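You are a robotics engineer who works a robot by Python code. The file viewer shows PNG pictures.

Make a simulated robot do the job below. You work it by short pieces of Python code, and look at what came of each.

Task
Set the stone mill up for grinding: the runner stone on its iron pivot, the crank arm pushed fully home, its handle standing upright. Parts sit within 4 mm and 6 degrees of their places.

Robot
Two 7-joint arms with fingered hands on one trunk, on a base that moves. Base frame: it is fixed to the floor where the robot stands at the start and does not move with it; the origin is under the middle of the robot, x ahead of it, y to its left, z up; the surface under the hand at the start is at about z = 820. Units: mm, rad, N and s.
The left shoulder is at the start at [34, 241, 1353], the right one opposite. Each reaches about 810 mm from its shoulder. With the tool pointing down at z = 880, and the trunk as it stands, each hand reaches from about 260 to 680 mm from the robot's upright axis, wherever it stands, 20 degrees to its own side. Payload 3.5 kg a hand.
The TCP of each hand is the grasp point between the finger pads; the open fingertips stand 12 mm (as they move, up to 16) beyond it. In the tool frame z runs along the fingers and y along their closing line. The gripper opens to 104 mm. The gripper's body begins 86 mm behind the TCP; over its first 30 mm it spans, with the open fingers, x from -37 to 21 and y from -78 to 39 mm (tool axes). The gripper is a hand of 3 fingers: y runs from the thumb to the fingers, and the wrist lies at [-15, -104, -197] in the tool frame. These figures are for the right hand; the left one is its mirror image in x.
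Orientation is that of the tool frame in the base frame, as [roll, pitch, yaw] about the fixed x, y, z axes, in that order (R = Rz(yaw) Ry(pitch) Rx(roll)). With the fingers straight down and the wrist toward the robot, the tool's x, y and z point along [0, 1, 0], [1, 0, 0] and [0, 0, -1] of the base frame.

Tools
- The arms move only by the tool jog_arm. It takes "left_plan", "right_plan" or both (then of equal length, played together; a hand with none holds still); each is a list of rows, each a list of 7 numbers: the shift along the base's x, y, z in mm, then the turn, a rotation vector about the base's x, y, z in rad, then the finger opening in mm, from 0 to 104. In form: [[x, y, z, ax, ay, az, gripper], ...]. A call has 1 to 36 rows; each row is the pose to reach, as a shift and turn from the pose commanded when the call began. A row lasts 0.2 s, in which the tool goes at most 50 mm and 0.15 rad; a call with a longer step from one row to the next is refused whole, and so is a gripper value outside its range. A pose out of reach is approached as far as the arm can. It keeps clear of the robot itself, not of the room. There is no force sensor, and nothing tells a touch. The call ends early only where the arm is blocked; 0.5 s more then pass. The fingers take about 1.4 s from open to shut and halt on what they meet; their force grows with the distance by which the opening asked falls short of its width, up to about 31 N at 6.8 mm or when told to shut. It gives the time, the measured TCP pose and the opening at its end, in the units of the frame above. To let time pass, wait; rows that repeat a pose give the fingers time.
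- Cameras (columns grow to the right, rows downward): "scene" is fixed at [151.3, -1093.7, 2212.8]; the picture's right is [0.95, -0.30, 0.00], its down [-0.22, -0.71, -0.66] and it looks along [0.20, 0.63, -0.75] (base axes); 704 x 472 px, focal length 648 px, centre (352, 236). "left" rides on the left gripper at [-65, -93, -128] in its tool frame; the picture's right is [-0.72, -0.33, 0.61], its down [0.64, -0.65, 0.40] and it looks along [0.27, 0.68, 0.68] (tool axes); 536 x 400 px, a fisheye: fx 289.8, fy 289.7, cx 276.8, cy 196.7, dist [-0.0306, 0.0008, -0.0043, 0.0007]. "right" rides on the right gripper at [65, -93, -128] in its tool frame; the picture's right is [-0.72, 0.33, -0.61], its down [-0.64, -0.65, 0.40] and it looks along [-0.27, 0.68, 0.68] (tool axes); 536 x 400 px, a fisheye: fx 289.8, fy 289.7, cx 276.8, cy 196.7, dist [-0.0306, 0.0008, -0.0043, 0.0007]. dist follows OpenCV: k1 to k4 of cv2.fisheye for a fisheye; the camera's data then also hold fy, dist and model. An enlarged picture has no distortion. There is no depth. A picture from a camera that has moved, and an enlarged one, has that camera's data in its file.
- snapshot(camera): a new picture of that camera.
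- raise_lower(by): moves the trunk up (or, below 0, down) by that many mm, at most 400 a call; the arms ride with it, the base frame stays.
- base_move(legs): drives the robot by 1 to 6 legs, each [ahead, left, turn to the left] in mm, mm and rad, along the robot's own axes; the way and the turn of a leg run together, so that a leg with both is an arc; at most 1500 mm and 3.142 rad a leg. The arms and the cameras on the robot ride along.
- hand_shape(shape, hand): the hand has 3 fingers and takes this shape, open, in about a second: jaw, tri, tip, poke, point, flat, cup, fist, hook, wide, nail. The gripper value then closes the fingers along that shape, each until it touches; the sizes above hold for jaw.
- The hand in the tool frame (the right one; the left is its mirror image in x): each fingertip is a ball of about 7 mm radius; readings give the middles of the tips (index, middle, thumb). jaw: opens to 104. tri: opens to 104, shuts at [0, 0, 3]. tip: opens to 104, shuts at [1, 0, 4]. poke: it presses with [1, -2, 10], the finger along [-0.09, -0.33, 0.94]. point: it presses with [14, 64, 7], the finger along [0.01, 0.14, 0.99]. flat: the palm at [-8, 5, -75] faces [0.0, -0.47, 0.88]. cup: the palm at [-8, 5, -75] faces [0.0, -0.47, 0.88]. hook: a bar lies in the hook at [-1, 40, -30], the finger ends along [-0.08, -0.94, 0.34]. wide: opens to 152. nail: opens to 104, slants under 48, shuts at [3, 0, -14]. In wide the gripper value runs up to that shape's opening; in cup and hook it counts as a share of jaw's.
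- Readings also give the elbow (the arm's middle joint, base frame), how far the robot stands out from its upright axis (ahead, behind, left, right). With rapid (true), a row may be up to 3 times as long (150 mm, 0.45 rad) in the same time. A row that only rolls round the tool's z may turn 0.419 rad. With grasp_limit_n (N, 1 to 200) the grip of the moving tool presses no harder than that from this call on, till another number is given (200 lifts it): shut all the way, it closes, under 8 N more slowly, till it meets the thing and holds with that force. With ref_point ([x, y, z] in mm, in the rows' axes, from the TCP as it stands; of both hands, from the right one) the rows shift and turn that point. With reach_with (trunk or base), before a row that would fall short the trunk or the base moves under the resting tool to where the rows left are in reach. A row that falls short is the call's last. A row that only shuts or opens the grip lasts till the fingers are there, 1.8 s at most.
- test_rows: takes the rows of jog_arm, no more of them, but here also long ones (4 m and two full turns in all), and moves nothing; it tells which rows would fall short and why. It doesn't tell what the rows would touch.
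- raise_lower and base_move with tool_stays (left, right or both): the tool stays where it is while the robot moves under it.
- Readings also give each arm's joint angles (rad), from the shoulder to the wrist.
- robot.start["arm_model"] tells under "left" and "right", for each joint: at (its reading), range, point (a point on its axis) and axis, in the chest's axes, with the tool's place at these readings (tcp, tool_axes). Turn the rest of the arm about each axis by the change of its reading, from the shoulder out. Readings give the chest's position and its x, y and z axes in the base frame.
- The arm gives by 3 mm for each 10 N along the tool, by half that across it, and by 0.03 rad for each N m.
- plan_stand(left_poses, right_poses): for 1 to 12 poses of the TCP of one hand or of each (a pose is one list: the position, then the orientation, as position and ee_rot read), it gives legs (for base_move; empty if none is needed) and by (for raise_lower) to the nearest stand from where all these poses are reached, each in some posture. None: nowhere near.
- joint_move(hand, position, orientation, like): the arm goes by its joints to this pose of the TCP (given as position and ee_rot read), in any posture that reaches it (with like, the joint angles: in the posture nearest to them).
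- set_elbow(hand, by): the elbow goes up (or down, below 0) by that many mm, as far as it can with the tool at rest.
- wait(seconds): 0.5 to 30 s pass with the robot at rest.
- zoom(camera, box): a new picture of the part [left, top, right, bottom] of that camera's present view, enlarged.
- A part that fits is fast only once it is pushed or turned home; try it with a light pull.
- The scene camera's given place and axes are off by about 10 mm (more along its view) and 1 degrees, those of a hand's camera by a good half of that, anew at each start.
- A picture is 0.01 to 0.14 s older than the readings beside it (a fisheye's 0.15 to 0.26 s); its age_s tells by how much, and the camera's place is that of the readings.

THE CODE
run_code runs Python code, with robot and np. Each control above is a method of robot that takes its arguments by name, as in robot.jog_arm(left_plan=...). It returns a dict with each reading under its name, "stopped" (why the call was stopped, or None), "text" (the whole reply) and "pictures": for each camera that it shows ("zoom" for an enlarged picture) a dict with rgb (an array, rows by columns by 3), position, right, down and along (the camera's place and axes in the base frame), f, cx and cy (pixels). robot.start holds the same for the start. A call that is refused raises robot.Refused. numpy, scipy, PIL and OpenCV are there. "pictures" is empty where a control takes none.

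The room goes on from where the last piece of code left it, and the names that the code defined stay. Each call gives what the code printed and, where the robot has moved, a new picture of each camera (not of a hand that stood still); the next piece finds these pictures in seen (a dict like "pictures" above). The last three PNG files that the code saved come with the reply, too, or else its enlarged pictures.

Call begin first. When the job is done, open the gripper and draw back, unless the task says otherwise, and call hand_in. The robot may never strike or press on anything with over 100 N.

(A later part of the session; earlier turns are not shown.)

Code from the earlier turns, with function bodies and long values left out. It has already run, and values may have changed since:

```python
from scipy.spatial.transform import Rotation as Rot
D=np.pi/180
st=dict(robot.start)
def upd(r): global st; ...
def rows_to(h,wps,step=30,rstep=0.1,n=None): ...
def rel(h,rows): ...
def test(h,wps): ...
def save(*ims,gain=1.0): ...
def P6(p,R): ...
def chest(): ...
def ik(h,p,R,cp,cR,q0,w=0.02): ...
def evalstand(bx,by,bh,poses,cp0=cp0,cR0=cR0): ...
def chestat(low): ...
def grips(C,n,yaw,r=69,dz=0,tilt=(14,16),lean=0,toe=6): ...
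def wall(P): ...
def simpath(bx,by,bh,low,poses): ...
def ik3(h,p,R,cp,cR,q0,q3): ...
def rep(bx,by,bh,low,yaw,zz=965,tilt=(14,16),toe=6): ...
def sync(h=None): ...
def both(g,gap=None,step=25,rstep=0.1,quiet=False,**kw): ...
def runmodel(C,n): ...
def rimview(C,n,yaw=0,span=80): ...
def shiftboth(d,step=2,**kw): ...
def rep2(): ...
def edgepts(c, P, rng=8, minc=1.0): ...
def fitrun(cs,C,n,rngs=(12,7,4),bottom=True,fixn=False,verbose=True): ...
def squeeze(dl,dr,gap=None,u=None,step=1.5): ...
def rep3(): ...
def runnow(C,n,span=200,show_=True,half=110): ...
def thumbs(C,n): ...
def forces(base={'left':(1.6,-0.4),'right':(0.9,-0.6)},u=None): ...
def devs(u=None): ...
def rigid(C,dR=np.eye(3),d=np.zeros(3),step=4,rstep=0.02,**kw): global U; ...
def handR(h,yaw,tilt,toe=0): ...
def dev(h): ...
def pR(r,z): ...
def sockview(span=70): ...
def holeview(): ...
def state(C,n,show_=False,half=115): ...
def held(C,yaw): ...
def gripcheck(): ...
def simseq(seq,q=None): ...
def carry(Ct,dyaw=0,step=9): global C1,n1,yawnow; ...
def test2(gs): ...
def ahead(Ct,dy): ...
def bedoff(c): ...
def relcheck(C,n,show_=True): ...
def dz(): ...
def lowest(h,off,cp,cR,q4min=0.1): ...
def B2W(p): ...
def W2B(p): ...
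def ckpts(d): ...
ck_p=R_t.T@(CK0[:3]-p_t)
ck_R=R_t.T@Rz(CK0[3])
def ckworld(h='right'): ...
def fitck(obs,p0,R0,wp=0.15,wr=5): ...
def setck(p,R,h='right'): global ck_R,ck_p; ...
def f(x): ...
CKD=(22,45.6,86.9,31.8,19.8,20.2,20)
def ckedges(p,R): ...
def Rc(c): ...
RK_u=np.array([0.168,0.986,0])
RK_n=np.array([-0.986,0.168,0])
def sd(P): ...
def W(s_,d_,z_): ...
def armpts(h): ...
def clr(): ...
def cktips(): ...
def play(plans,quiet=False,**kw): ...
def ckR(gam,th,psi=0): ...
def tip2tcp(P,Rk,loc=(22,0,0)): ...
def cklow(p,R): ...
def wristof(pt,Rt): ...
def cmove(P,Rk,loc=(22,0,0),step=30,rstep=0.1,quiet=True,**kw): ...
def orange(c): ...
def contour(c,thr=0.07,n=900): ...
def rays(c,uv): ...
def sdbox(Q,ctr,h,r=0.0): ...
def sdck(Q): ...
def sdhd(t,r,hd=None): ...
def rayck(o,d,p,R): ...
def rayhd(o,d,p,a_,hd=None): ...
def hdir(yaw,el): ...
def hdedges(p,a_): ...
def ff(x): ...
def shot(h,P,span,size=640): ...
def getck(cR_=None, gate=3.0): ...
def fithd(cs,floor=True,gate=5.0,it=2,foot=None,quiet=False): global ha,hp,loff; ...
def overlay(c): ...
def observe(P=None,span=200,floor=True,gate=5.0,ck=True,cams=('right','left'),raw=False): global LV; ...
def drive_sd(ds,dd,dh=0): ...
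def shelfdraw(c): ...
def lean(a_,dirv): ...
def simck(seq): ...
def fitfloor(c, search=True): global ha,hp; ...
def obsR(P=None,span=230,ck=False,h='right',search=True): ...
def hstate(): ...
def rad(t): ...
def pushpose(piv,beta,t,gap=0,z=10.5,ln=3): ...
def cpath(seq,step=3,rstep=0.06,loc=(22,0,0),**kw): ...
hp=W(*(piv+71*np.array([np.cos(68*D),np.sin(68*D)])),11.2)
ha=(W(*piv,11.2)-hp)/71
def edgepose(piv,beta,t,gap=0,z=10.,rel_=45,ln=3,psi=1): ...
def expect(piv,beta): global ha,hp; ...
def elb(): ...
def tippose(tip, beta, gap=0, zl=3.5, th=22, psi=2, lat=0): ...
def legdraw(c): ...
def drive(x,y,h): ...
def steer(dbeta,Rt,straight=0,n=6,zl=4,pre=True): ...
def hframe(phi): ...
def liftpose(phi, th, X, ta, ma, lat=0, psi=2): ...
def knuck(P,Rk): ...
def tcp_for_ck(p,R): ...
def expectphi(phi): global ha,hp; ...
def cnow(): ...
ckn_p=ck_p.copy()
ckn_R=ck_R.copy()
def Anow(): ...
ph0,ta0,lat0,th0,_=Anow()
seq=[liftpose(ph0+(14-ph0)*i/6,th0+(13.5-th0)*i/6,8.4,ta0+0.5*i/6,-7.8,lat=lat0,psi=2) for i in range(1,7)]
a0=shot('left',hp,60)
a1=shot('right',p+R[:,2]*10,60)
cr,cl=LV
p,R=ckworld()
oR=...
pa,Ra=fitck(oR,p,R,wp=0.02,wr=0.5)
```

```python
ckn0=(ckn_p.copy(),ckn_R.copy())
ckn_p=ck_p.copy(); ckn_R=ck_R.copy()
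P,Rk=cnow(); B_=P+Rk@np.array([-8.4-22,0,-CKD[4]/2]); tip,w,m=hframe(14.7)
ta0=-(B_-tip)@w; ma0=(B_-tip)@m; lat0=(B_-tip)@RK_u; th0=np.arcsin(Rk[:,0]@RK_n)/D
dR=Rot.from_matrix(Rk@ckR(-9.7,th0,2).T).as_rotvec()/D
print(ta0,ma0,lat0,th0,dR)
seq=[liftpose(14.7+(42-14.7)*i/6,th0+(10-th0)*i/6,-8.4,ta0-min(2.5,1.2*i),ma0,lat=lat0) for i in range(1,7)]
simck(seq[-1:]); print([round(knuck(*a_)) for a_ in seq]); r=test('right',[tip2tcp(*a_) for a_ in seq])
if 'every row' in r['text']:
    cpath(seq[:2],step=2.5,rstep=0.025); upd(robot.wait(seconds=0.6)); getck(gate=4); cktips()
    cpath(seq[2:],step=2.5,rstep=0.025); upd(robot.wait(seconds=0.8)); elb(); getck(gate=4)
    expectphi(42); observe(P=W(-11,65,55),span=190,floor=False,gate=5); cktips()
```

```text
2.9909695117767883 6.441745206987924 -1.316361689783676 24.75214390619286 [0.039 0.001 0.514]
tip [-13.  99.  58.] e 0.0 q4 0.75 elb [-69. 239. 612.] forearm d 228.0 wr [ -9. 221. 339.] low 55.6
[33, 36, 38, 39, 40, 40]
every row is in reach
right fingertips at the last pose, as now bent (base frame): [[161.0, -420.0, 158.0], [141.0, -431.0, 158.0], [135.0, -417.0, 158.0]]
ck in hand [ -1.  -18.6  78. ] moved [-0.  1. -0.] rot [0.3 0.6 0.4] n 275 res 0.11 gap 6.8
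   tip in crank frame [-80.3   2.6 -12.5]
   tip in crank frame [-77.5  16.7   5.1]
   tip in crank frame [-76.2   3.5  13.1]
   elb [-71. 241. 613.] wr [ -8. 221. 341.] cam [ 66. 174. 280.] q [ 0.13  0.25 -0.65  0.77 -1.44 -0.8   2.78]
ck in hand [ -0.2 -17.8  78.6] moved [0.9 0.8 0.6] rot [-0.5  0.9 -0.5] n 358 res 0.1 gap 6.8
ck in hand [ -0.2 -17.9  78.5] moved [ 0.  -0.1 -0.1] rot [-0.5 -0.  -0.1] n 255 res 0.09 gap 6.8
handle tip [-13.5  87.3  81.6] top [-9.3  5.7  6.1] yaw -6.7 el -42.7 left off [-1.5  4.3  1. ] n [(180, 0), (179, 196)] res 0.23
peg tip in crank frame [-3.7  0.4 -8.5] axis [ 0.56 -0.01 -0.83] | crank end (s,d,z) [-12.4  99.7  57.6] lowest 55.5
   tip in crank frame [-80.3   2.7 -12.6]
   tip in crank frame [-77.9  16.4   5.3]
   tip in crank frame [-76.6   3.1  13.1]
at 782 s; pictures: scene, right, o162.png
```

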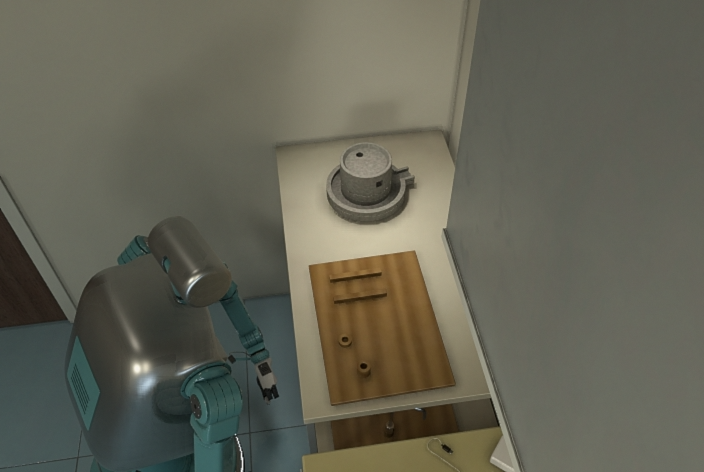

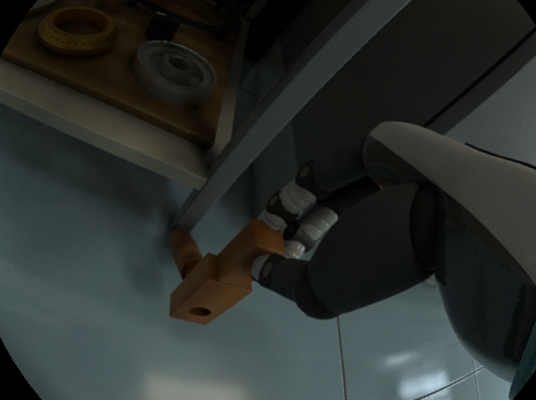

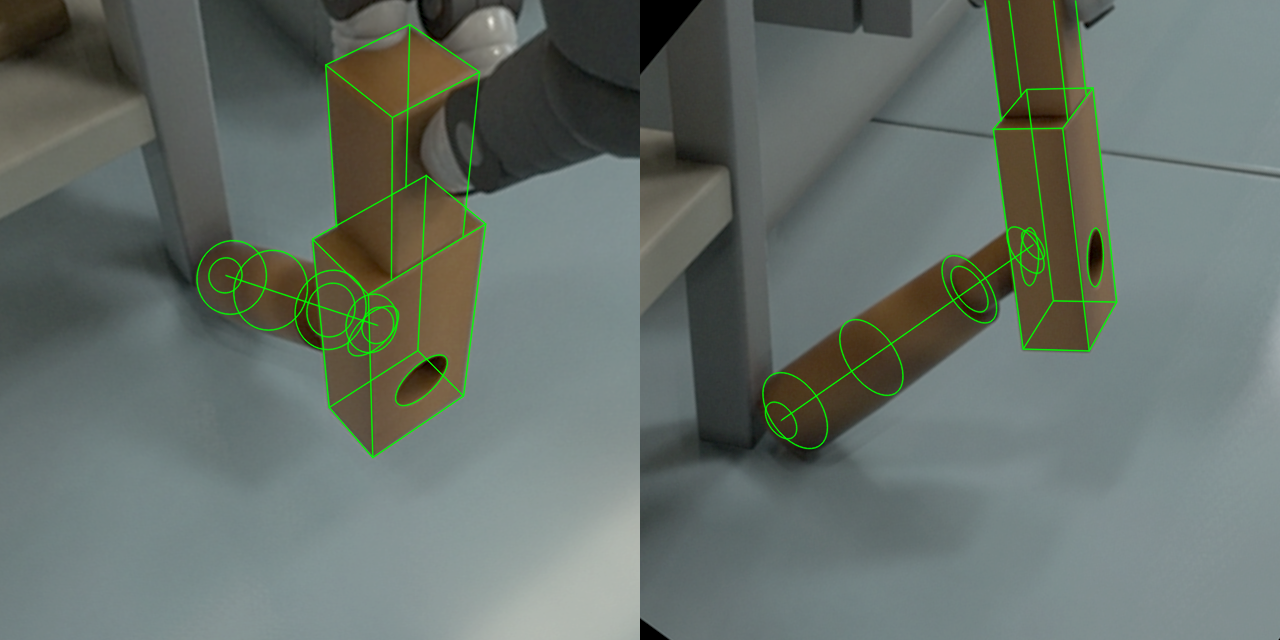

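```python
w=-ha.copy(); ims=[shot('left',hp,50,400)]; Pk=hp.copy()
for i in range(4):
    old=ck_p.copy(); P,Rk=cnow(); cpath([(P+w*1.5,Rk)],step=1.0); upd(robot.wait(seconds=0.7)); getck(); ims.append(shot('left',Pk,50,400))
    if np.linalg.norm(ck_p-old)<0.55: break
save(*ims,gain=1.8)
observe(P=W(-11,65,55),span=190,floor=False,gate=4,ck=False); cktips()
```

```text
ck in hand [  0.5 -15.9  79.1] moved [0.7 2.  0.6] rot [-0.3  1.5 -0. ] n 251 res 0.09 gap 6.8
ck in hand [  1.  -14.5  79.5] moved [0.5 1.4 0.4] rot [-0.1  1.1  0. ] n 331 res 0.09 gap 6.8
ck in hand [  1.1 -13.4  79.9] moved [0.1 1.1 0.4] rot [0.  0.8 0.2] n 331 res 0.08 gap 6.7
ck in hand [  1.  -11.   80.5] moved [-0.1  2.3  0.6] rot [0.2 1.6 0.7] n 320 res 0.08 gap 6.6
handle tip [-13.8  83.1  84.2] top [-10.2   6.1   4. ] yaw -7.0 el -46.1 left off [-2.3  7.1  2. ] n [(312, 0), (179, 179)] res 0.28
peg tip in crank frame [-3.4 -0.2 -9.4] axis [ 0.68 -0.01 -0.73] | crank end (s,d,z) [-13.6  94.   59.4] lowest 58.5
   tip in crank frame [-79.6   3.  -12.1]
   tip in crank frame [-78.3  16.4   5.5]
   tip in crank frame [-78.2   3.3  14.4]
at 787 s; pictures: scene, right, o163.png, o164.png
```

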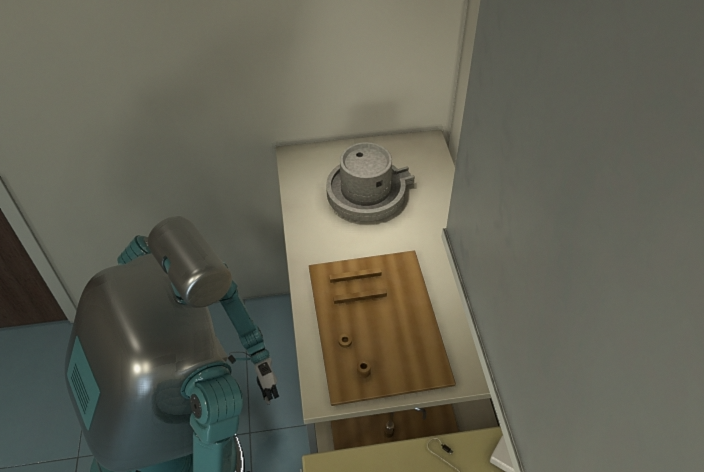

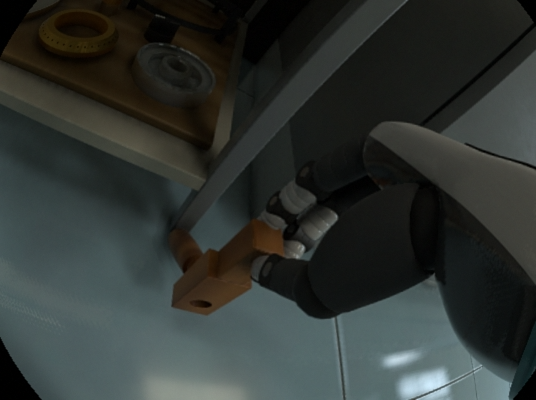

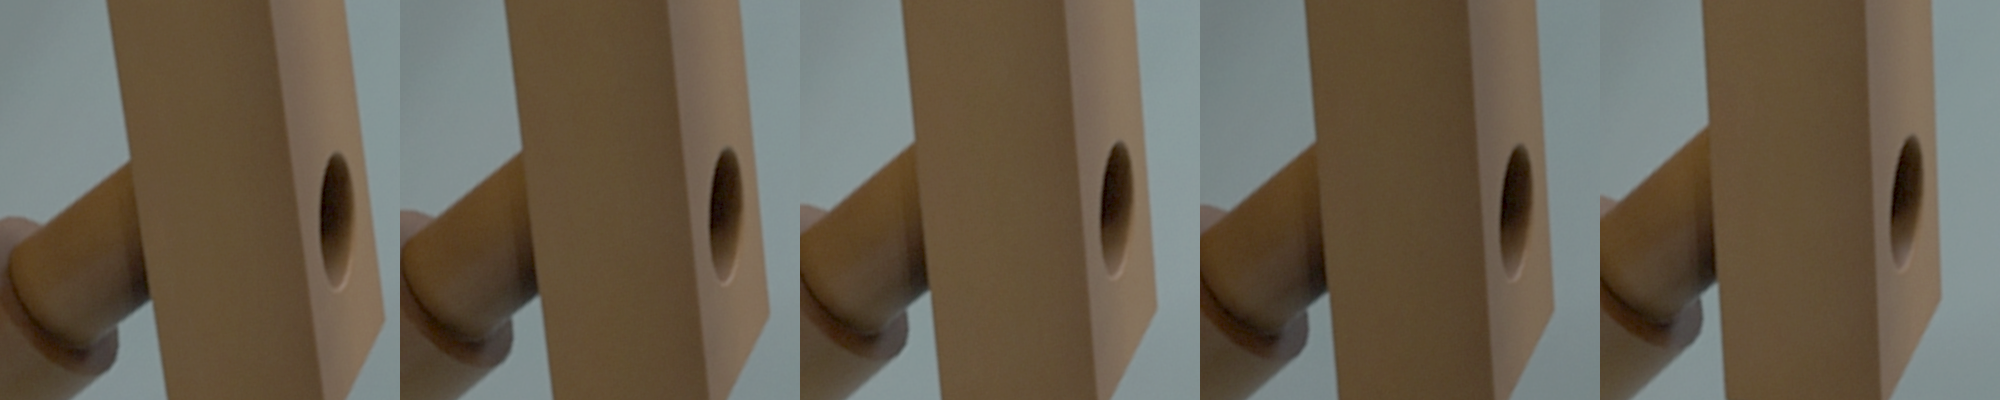

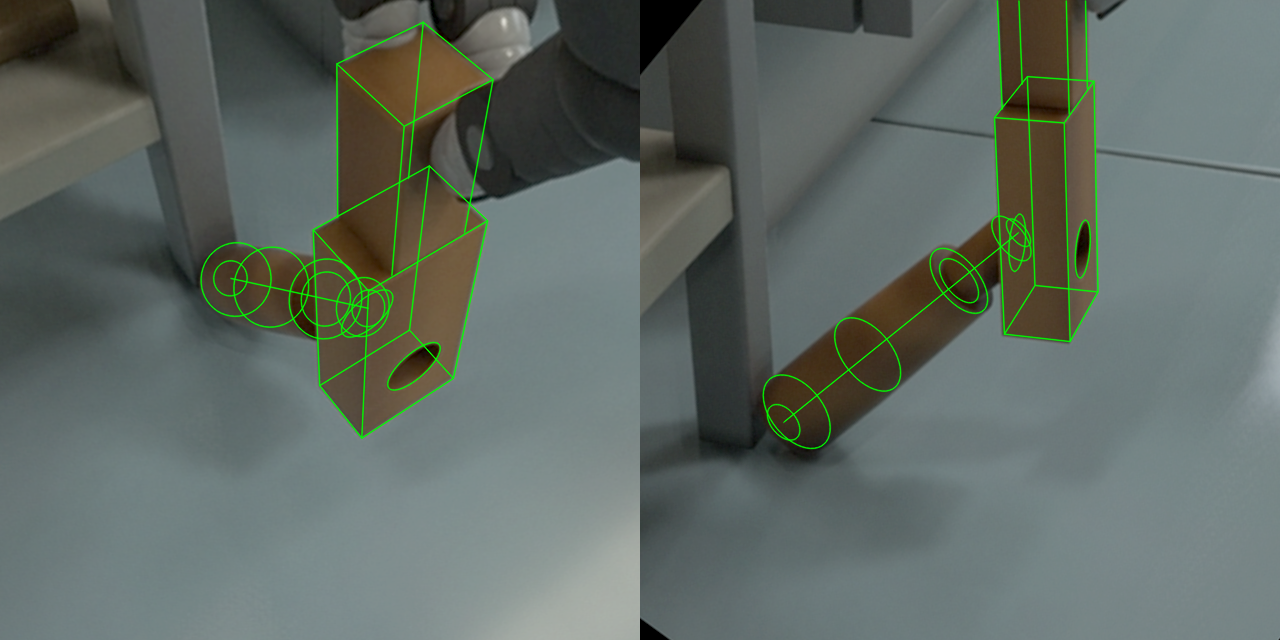

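```python
w=-ha.copy(); ims=[shot('left',hp,50,400)]; Pk=hp.copy()
for i in range(4):
    old=ck_p.copy(); P,Rk=cnow(); cpath([(P+w*1.3,Rk)],step=1.0); upd(robot.wait(seconds=0.7)); getck(); ims.append(shot('left',Pk,50,400))
    if np.linalg.norm(ck_p-old)<0.55: break
save(*ims,gain=1.8)
observe(P=W(-11,65,55),span=190,floor=False,gate=4,ck=False); cktips()
```

```text
ck in hand [  0.9 -11.   80.5] moved [-0. -0.  0.] rot [-0. -0. -0.] n 326 res 0.09 gap 6.6
handle tip [-13.8  83.   86.9] top [-9.7  6.5  6.3] yaw -6.6 el -46.5 left off [-1.8  4.6  2.3] n [(164, 0), (178, 179)] res 0.28
peg tip in crank frame [-3.6  0.1 -9.2] axis [ 0.68 -0.01 -0.73] | crank end (s,d,z) [-13.3  93.8  61.9] lowest 61.0
   tip in crank frame [-79.7   3.  -12.1]
   tip in crank frame [-78.4  16.4   5.5]
   tip in crank frame [-78.2   3.2  14.4]
at 789 s; pictures: scene, o165.png, o166.png
```

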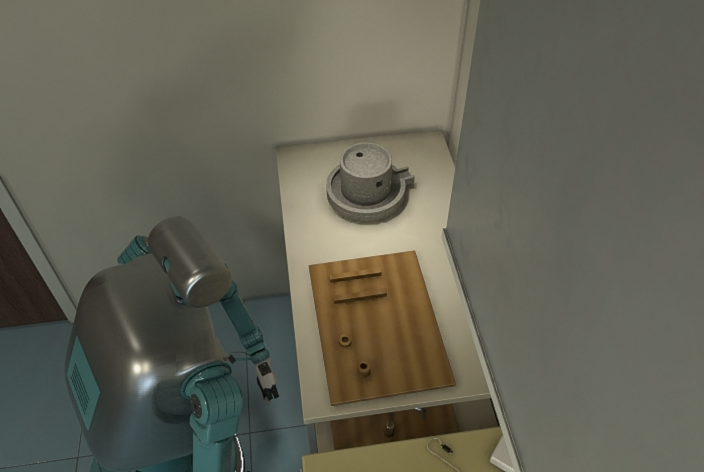

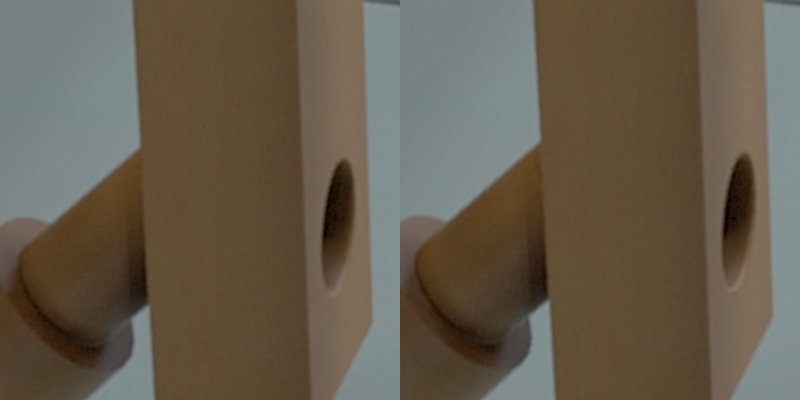

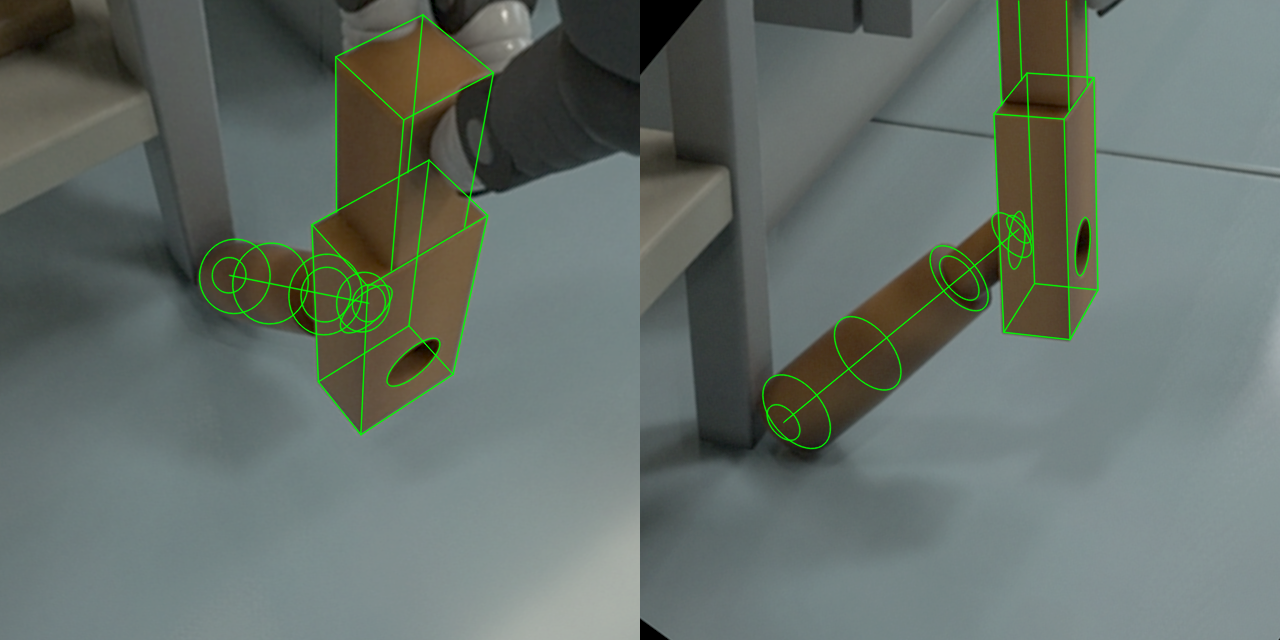

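```python
def engage():
    p,R=ckworld(); A_=p+R@np.array([8.4,0,-CKD[4]/2]); w=-ha; m=np.array([0,0,1.])-w*w[2]; m/=np.linalg.norm(m)
    print('engagement e',round((A_-hp)@ha,1),'rim offset',round((A_-hp)@m,1),'alpha',round(np.arcsin((R.T@ha)[0])/D,1),'side angle',round(np.arcsin((R.T@ha)[1])/D,1),'phi',round(np.arcsin(w[2])/D,1))
w=-ha.copy(); ims=[shot('left',hp,50,500)]; Pk=hp.copy()
P,Rk=cnow(); cpath([(P+w*2.5,Rk)],step=1.0); upd(robot.wait(seconds=0.8)); getck(); ims.append(shot('left',Pk,50,500)); save(*ims,gain=1.8)
observe(P=W(-11,65,55),span=190,floor=False,gate=4,ck=False); engage()
```

```text
ck in hand [  1.5 -11.1  80.6] moved [ 0.5 -0.1  0.1] rot [ 0.7  0.  -0.3] n 330 res 0.09 gap 6.6
handle tip [-13.4  81.7  86.5] top [-10.4   5.5   5.6] yaw -7.4 el -46.7 left off [-1.2  5.3  2.5] n [(164, 0), (186, 179)] res 0.25
peg tip in crank frame [ -1.2  -0.6 -12. ] axis [ 0.69 -0.01 -0.73] | crank end (s,d,z) [-13.4  95.   64. ] lowest 63.1
engagement e 5.1 rim offset -8.4 alpha 43.4 side angle -0.7 phi 46.7
at 790 s; pictures: scene, o167.png, o168.png
```

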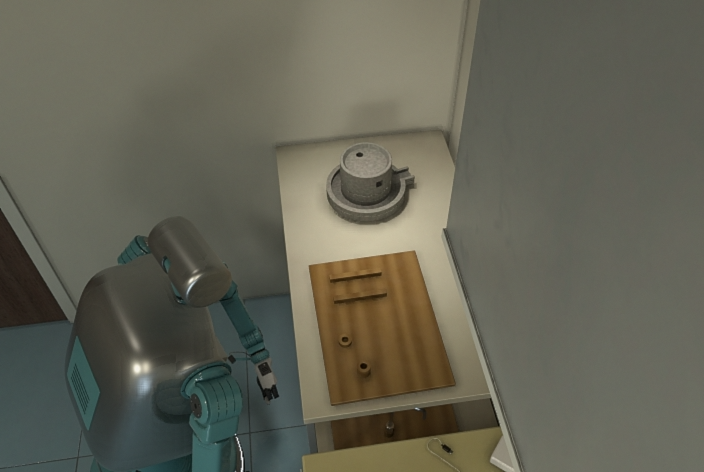

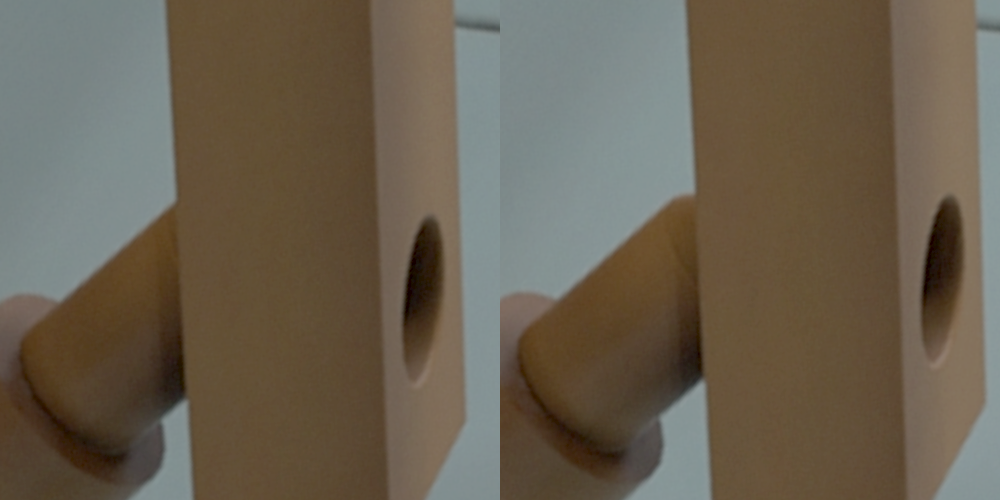

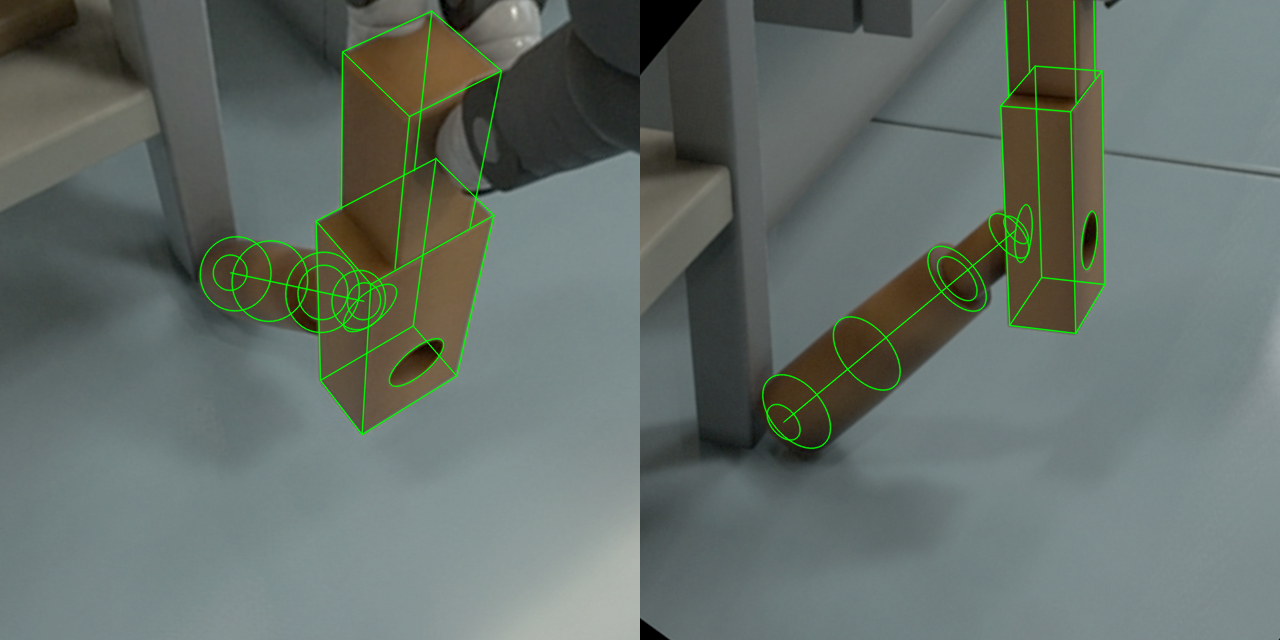

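```python
ckn_p=ck_p.copy(); ckn_R=ck_R.copy()
def stepto(ph1,th1,dta=0,n=4):
    ph0,ta0,lat0,th0,dR=Anow(); print('from',round(ph0,1),round(ta0,1),round(lat0,1),round(th0,1),dR.round(1))
    seq=[liftpose(ph0+(ph1-ph0)*i/n,th0+(th1-th0)*i/n,8.4,ta0+dta*i/n,-7.8,lat=lat0) for i in range(1,n+1)]
    print('knuckle',[round(knuck(*a_)) for a_ in seq])
    r=robot.test_rows(right_plan=rel('right',rows_to('right',[tip2tcp(*a_) for a_ in seq],n=1)))
    if 'every row' not in r['text']: print(r['text']); return
    cpath(seq,step=2.0,rstep=0.025); upd(robot.wait(seconds=0.8))
    expectphi(ph1); observe(P=W(-11,70,20+ph1*0.8),span=190,floor=False,gate=5); engage(); print('defl',(ck_p-ckn_p).round(1))
stepto(36,8,0.3)
```

```text
from 46.6 7.6 -1.1 3.4 [-0.4  0.1 -0. ]
knuckle [46, 46, 45, 45]
ck in hand [  1.5 -10.8  80.7] moved [-0.   0.2  0.1] rot [0.1 0.2 0.1] n 316 res 0.09 gap 6.6
handle tip [-13.2  95.4  72. ] top [-8.5  4.5  8.1] yaw -6.7 el -35.1 left off [-0.7  5.1  0.9] n [(227, 0), (176, 198)] res 0.16
peg tip in crank frame [-2.2  0.4 -6.8] axis [ 0.46 -0.03 -0.89] | crank end (s,d,z) [-12.  105.5  49. ] lowest 47.1
engagement e 7.6 rim offset -8.0 alpha 27.1 side angle -1.5 phi 35.1
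defl [-0.   0.2  0.1]
at 793 s; pictures: scene, right, o169.png
```

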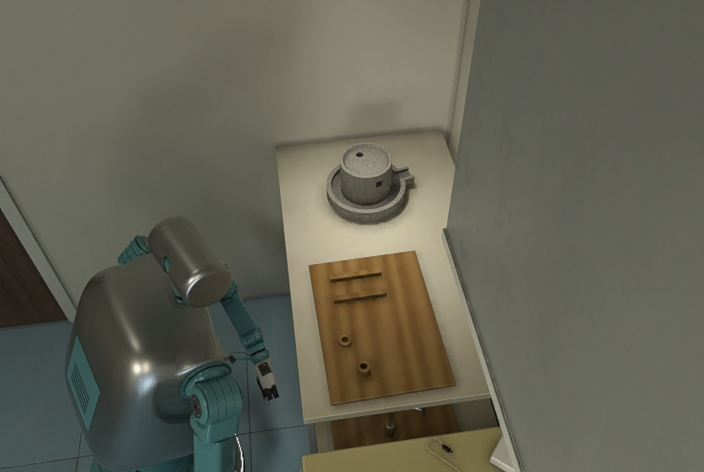

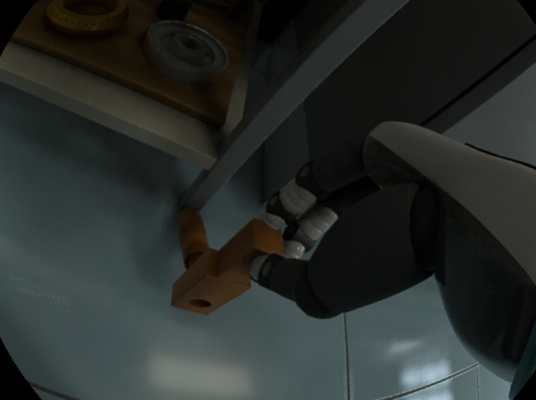

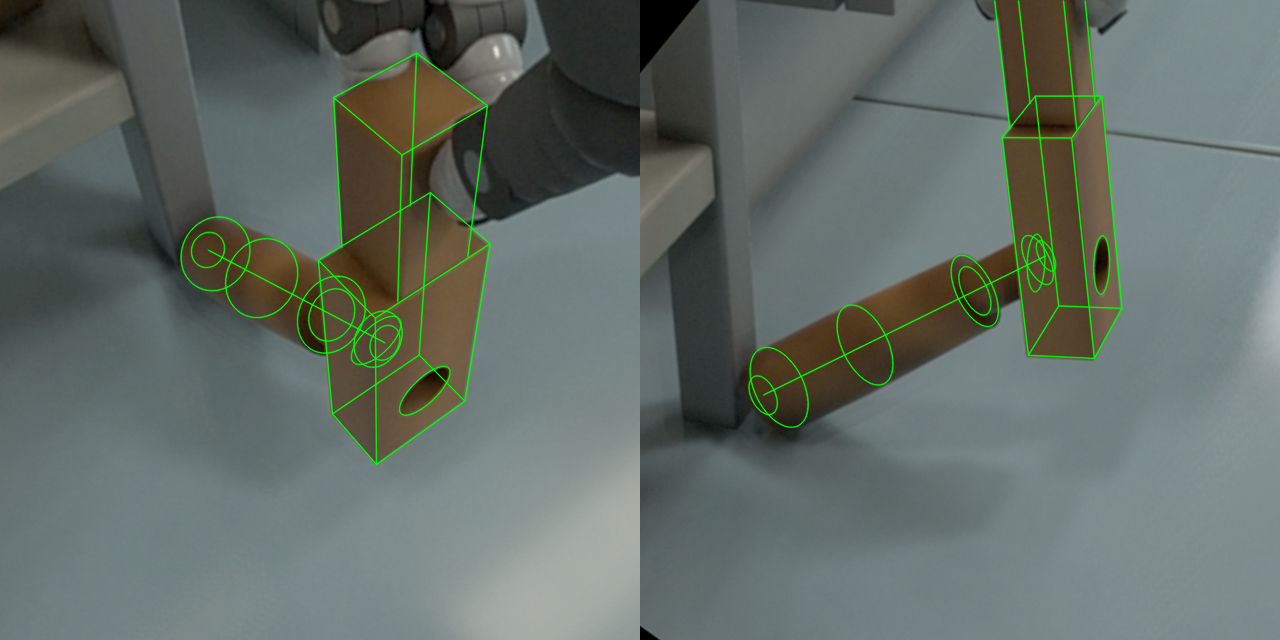

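```python
stepto(27,14,-0.5)
```

```text
from 36.0 7.9 -1.1 8.0 [-0. -0. -0.]
knuckle [43, 41, 39, 37]
ck in hand [  1.3 -10.9  80.6] moved [-0.2 -0.  -0. ] rot [ 0.1 -0.   0.1] n 331 res 0.09 gap 6.6
handle tip [-14.3 104.1  59.5] top [-9.7  4.6 10. ] yaw -7.0 el -26.4 left off [-1.3  3.9  0.8] n [(194, 0), (165, 175)] res 0.14
peg tip in crank frame [-1.2  0.4 -3.9] axis [ 0.22 -0.04 -0.98] | crank end (s,d,z) [-13.2 113.5  37.9] lowest 35.1
engagement e 7.9 rim offset -8.0 alpha 12.6 side angle -2.2 phi 26.4
defl [-0.2  0.2  0.1]
at 796 s; pictures: scene, right, o170.png
```

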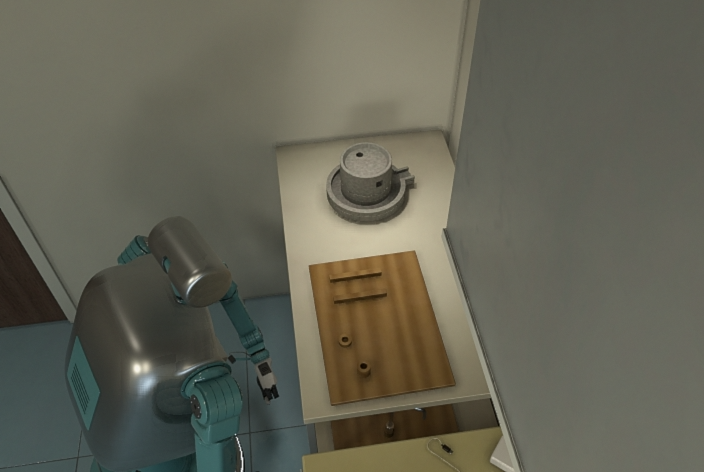

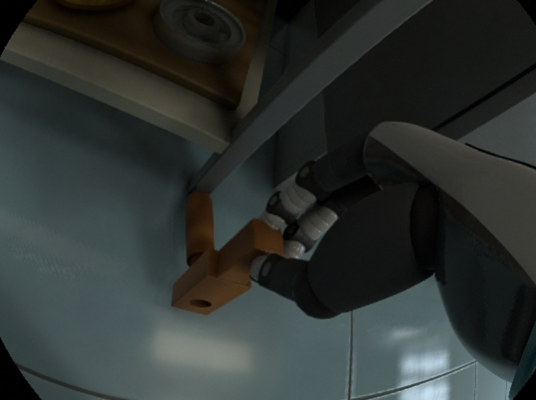

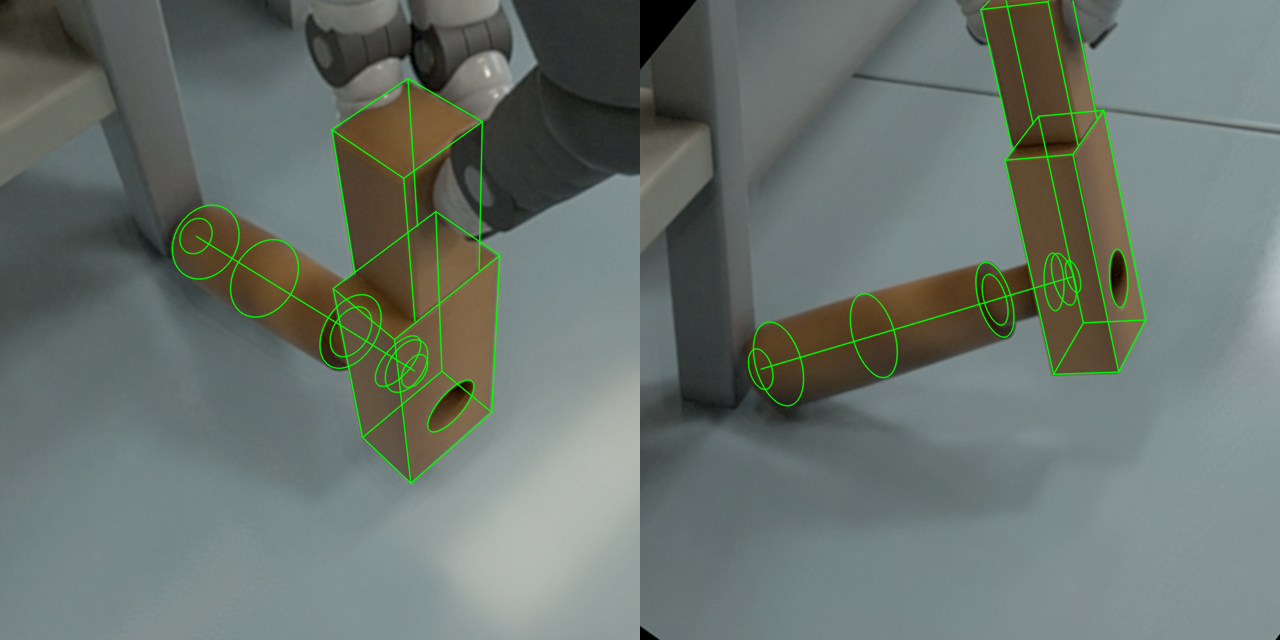

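```python
GAM=-9.7
def liftpose(phi,th,X,ta,ma,lat=0,psi=2):
    tip,w,m=hframe(phi); Rk=ckR(GAM,th,psi); Q=tip-w*ta+m*ma+RK_u*lat
    return Q+Rk@(np.array([22,0,0])-np.array([X,0,-CKD[4]/2])),Rk
GAM=-8.0
stepto(17,16,0.3)
```

```text
from 27.0 7.4 -1.1 14.0 [-0. -0. -0.]
knuckle [37, 36, 36, 36]
ck in hand [  1.5 -10.5  80.7] moved [0.3 0.4 0. ] rot [ 0.1  0.3 -0.1] n 325 res 0.09 gap 6.6
handle tip [-13.6 112.   45.2] top [-9.8  5.8 12.3] yaw -7.6 el -17.2 left off [-0.5  1.9  0.7] n [(161, 0), (190, 164)] res 0.13
peg tip in crank frame [-0.1 -0.4  1.3] axis [ 0.03 -0.01 -1.  ] | crank end (s,d,z) [-13.5 116.8  23.5] lowest 20.4
engagement e 11.4 rim offset -8.2 alpha 1.6 side angle -0.7 phi 17.2
defl [0.  0.6 0.1]
at 799 s; pictures: scene, right, o171.png
```

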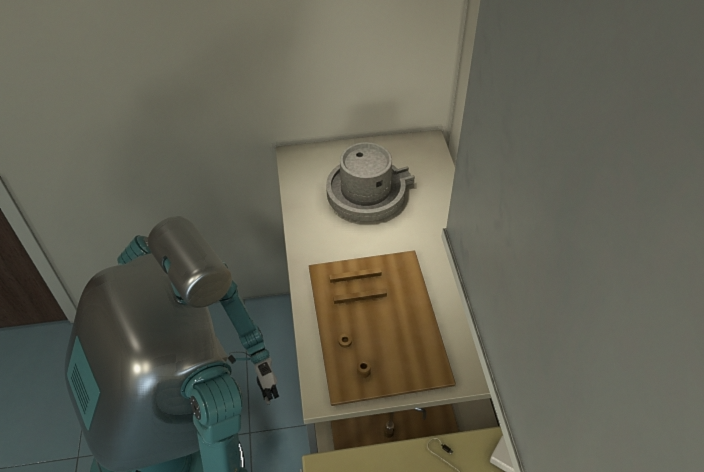

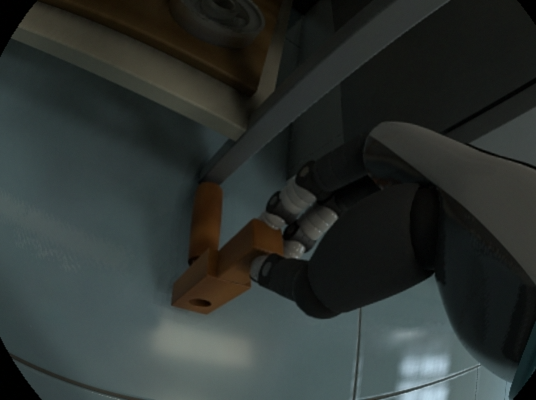

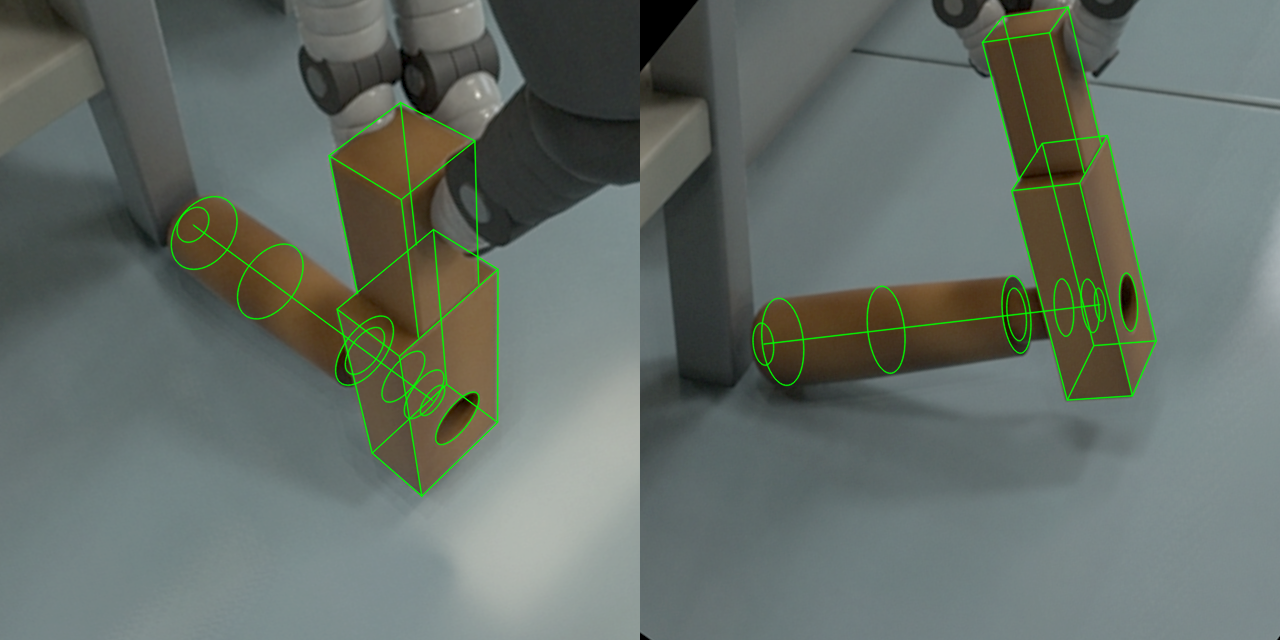

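```python
p,R=ckworld(); al=np.arcsin((R.T@ha)[0])/D; sa=np.arcsin((R.T@ha)[1])/D
if abs(al)<4 and abs(sa)<3 and abs((R.T@(hp-p))[0])<2.5: stepto(Anow()[0],Anow()[3],4,n=2)
else: print('not square, no push',al,sa)
```

```text
from 17.0 7.7 -1.1 16.1 [-0.  -0.1  1.7]
knuckle [33, 32]
ck in hand [  1.5 -10.6  80.6] moved [ 0.  -0.  -0.1] rot [-0.1  0.   0. ] n 323 res 0.09 gap 6.6
handle tip [-14.2 113.   44.6] top [-9.4  6.6 12.6] yaw -7.1 el -16.7 left off [-1.3  3.2  1.1] n [(210, 0), (180, 192)] res 0.15
peg tip in crank frame [-0.  -0.3  5. ] axis [ 0.02 -0.02 -1.  ] | crank end (s,d,z) [-14.  114.2  22. ] lowest 19.0
engagement e 15.0 rim offset -8.2 alpha 1.1 side angle -1.1 phi 16.7
defl [0.1 0.5 0. ]
at 801 s; pictures: scene, right, o172.png
```

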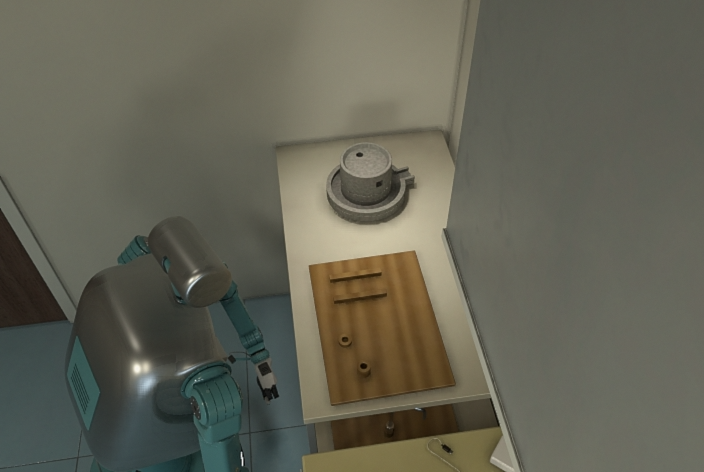

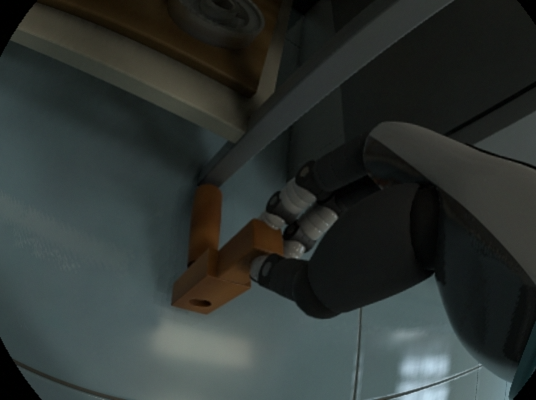

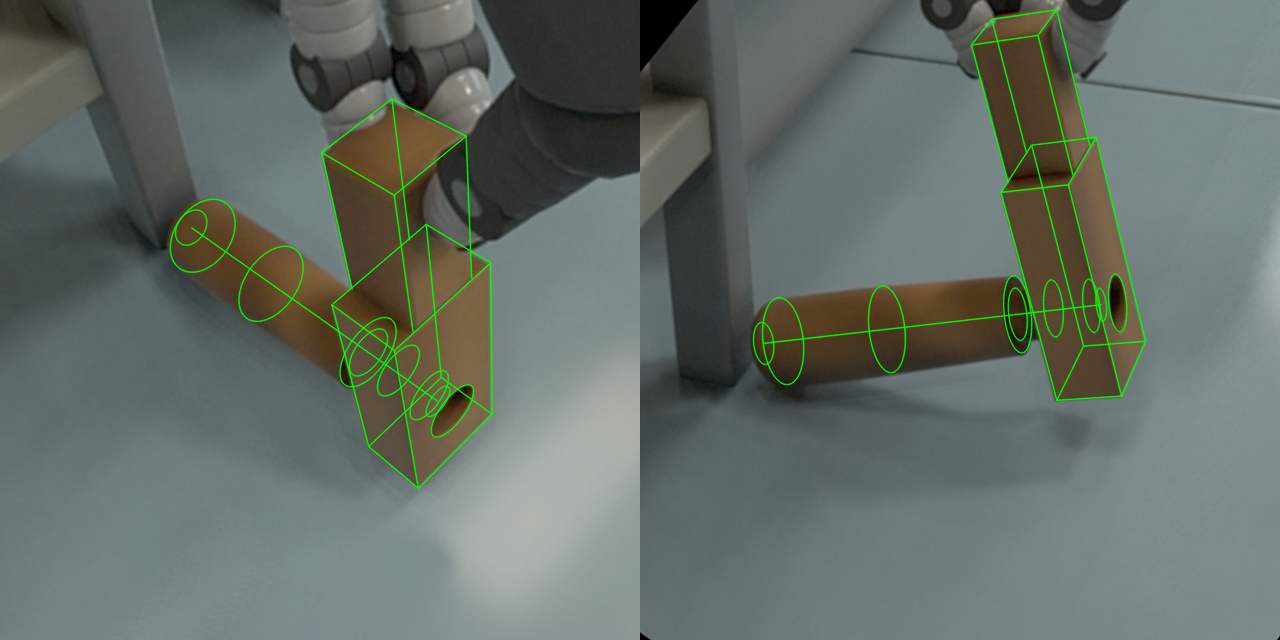

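```python
stepto(17,16.3,8,n=3)
p,R=ckworld()
if np.linalg.norm(ck_p-ckn_p)<1.5: stepto(17,16.3,5,n=3)
```

```text
from 17.0 11.7 -1.2 16.1 [-0.  -0.1  1.7]
knuckle [29, 26, 23]
ck in hand [  1.5 -10.7  80.5] moved [-0.  -0.1 -0.1] rot [ 0.1 -0.1  0.1] n 308 res 0.09 gap 6.6
handle tip [-12.3 113.9  44.7] top [-8.1  7.6 12.3] yaw -7.4 el -17.0 left off [-2.2  4.8  1. ] n [(188, 0), (211, 175)] res 0.14
peg tip in crank frame [-0.4 -0.4 14.3] axis [ 0.02 -0.02 -1.  ] | crank end (s,d,z) [-12.  106.2  19.3] lowest 16.2
engagement e 24.3 rim offset -8.3 alpha 1.3 side angle -0.9 phi 17.0
defl [ 0.1  0.4 -0.1]
from 17.0 19.7 -1.2 16.4 [-0.  -0.1  1.7]
knuckle [22, 20, 19]
ck in hand [  1.5 -11.2  80.3] moved [ 0.  -0.5 -0.2] rot [-0.5 -0.2 -0.2] n 303 res 0.09 gap 6.5
handle tip [-13.7 110.7  41.3] top [-9.4  3.6 11.5] yaw -7.3 el -15.6 left off [-2.3  0.8 -1.6] n [(185, 0), (164, 178)] res 0.15
peg tip in crank frame [ 0.5 -0.5 14.8] axis [-0.01 -0.01 -1.  ] | crank end (s,d,z) [-13.3 102.4  16.5] lowest 13.3
engagement e 24.7 rim offset -8.1 alpha -0.4 side angle -0.5 phi 15.6
defl [ 0.1 -0.1 -0.2]
at 805 s; pictures: scene, right, o173.png, o174.png
```

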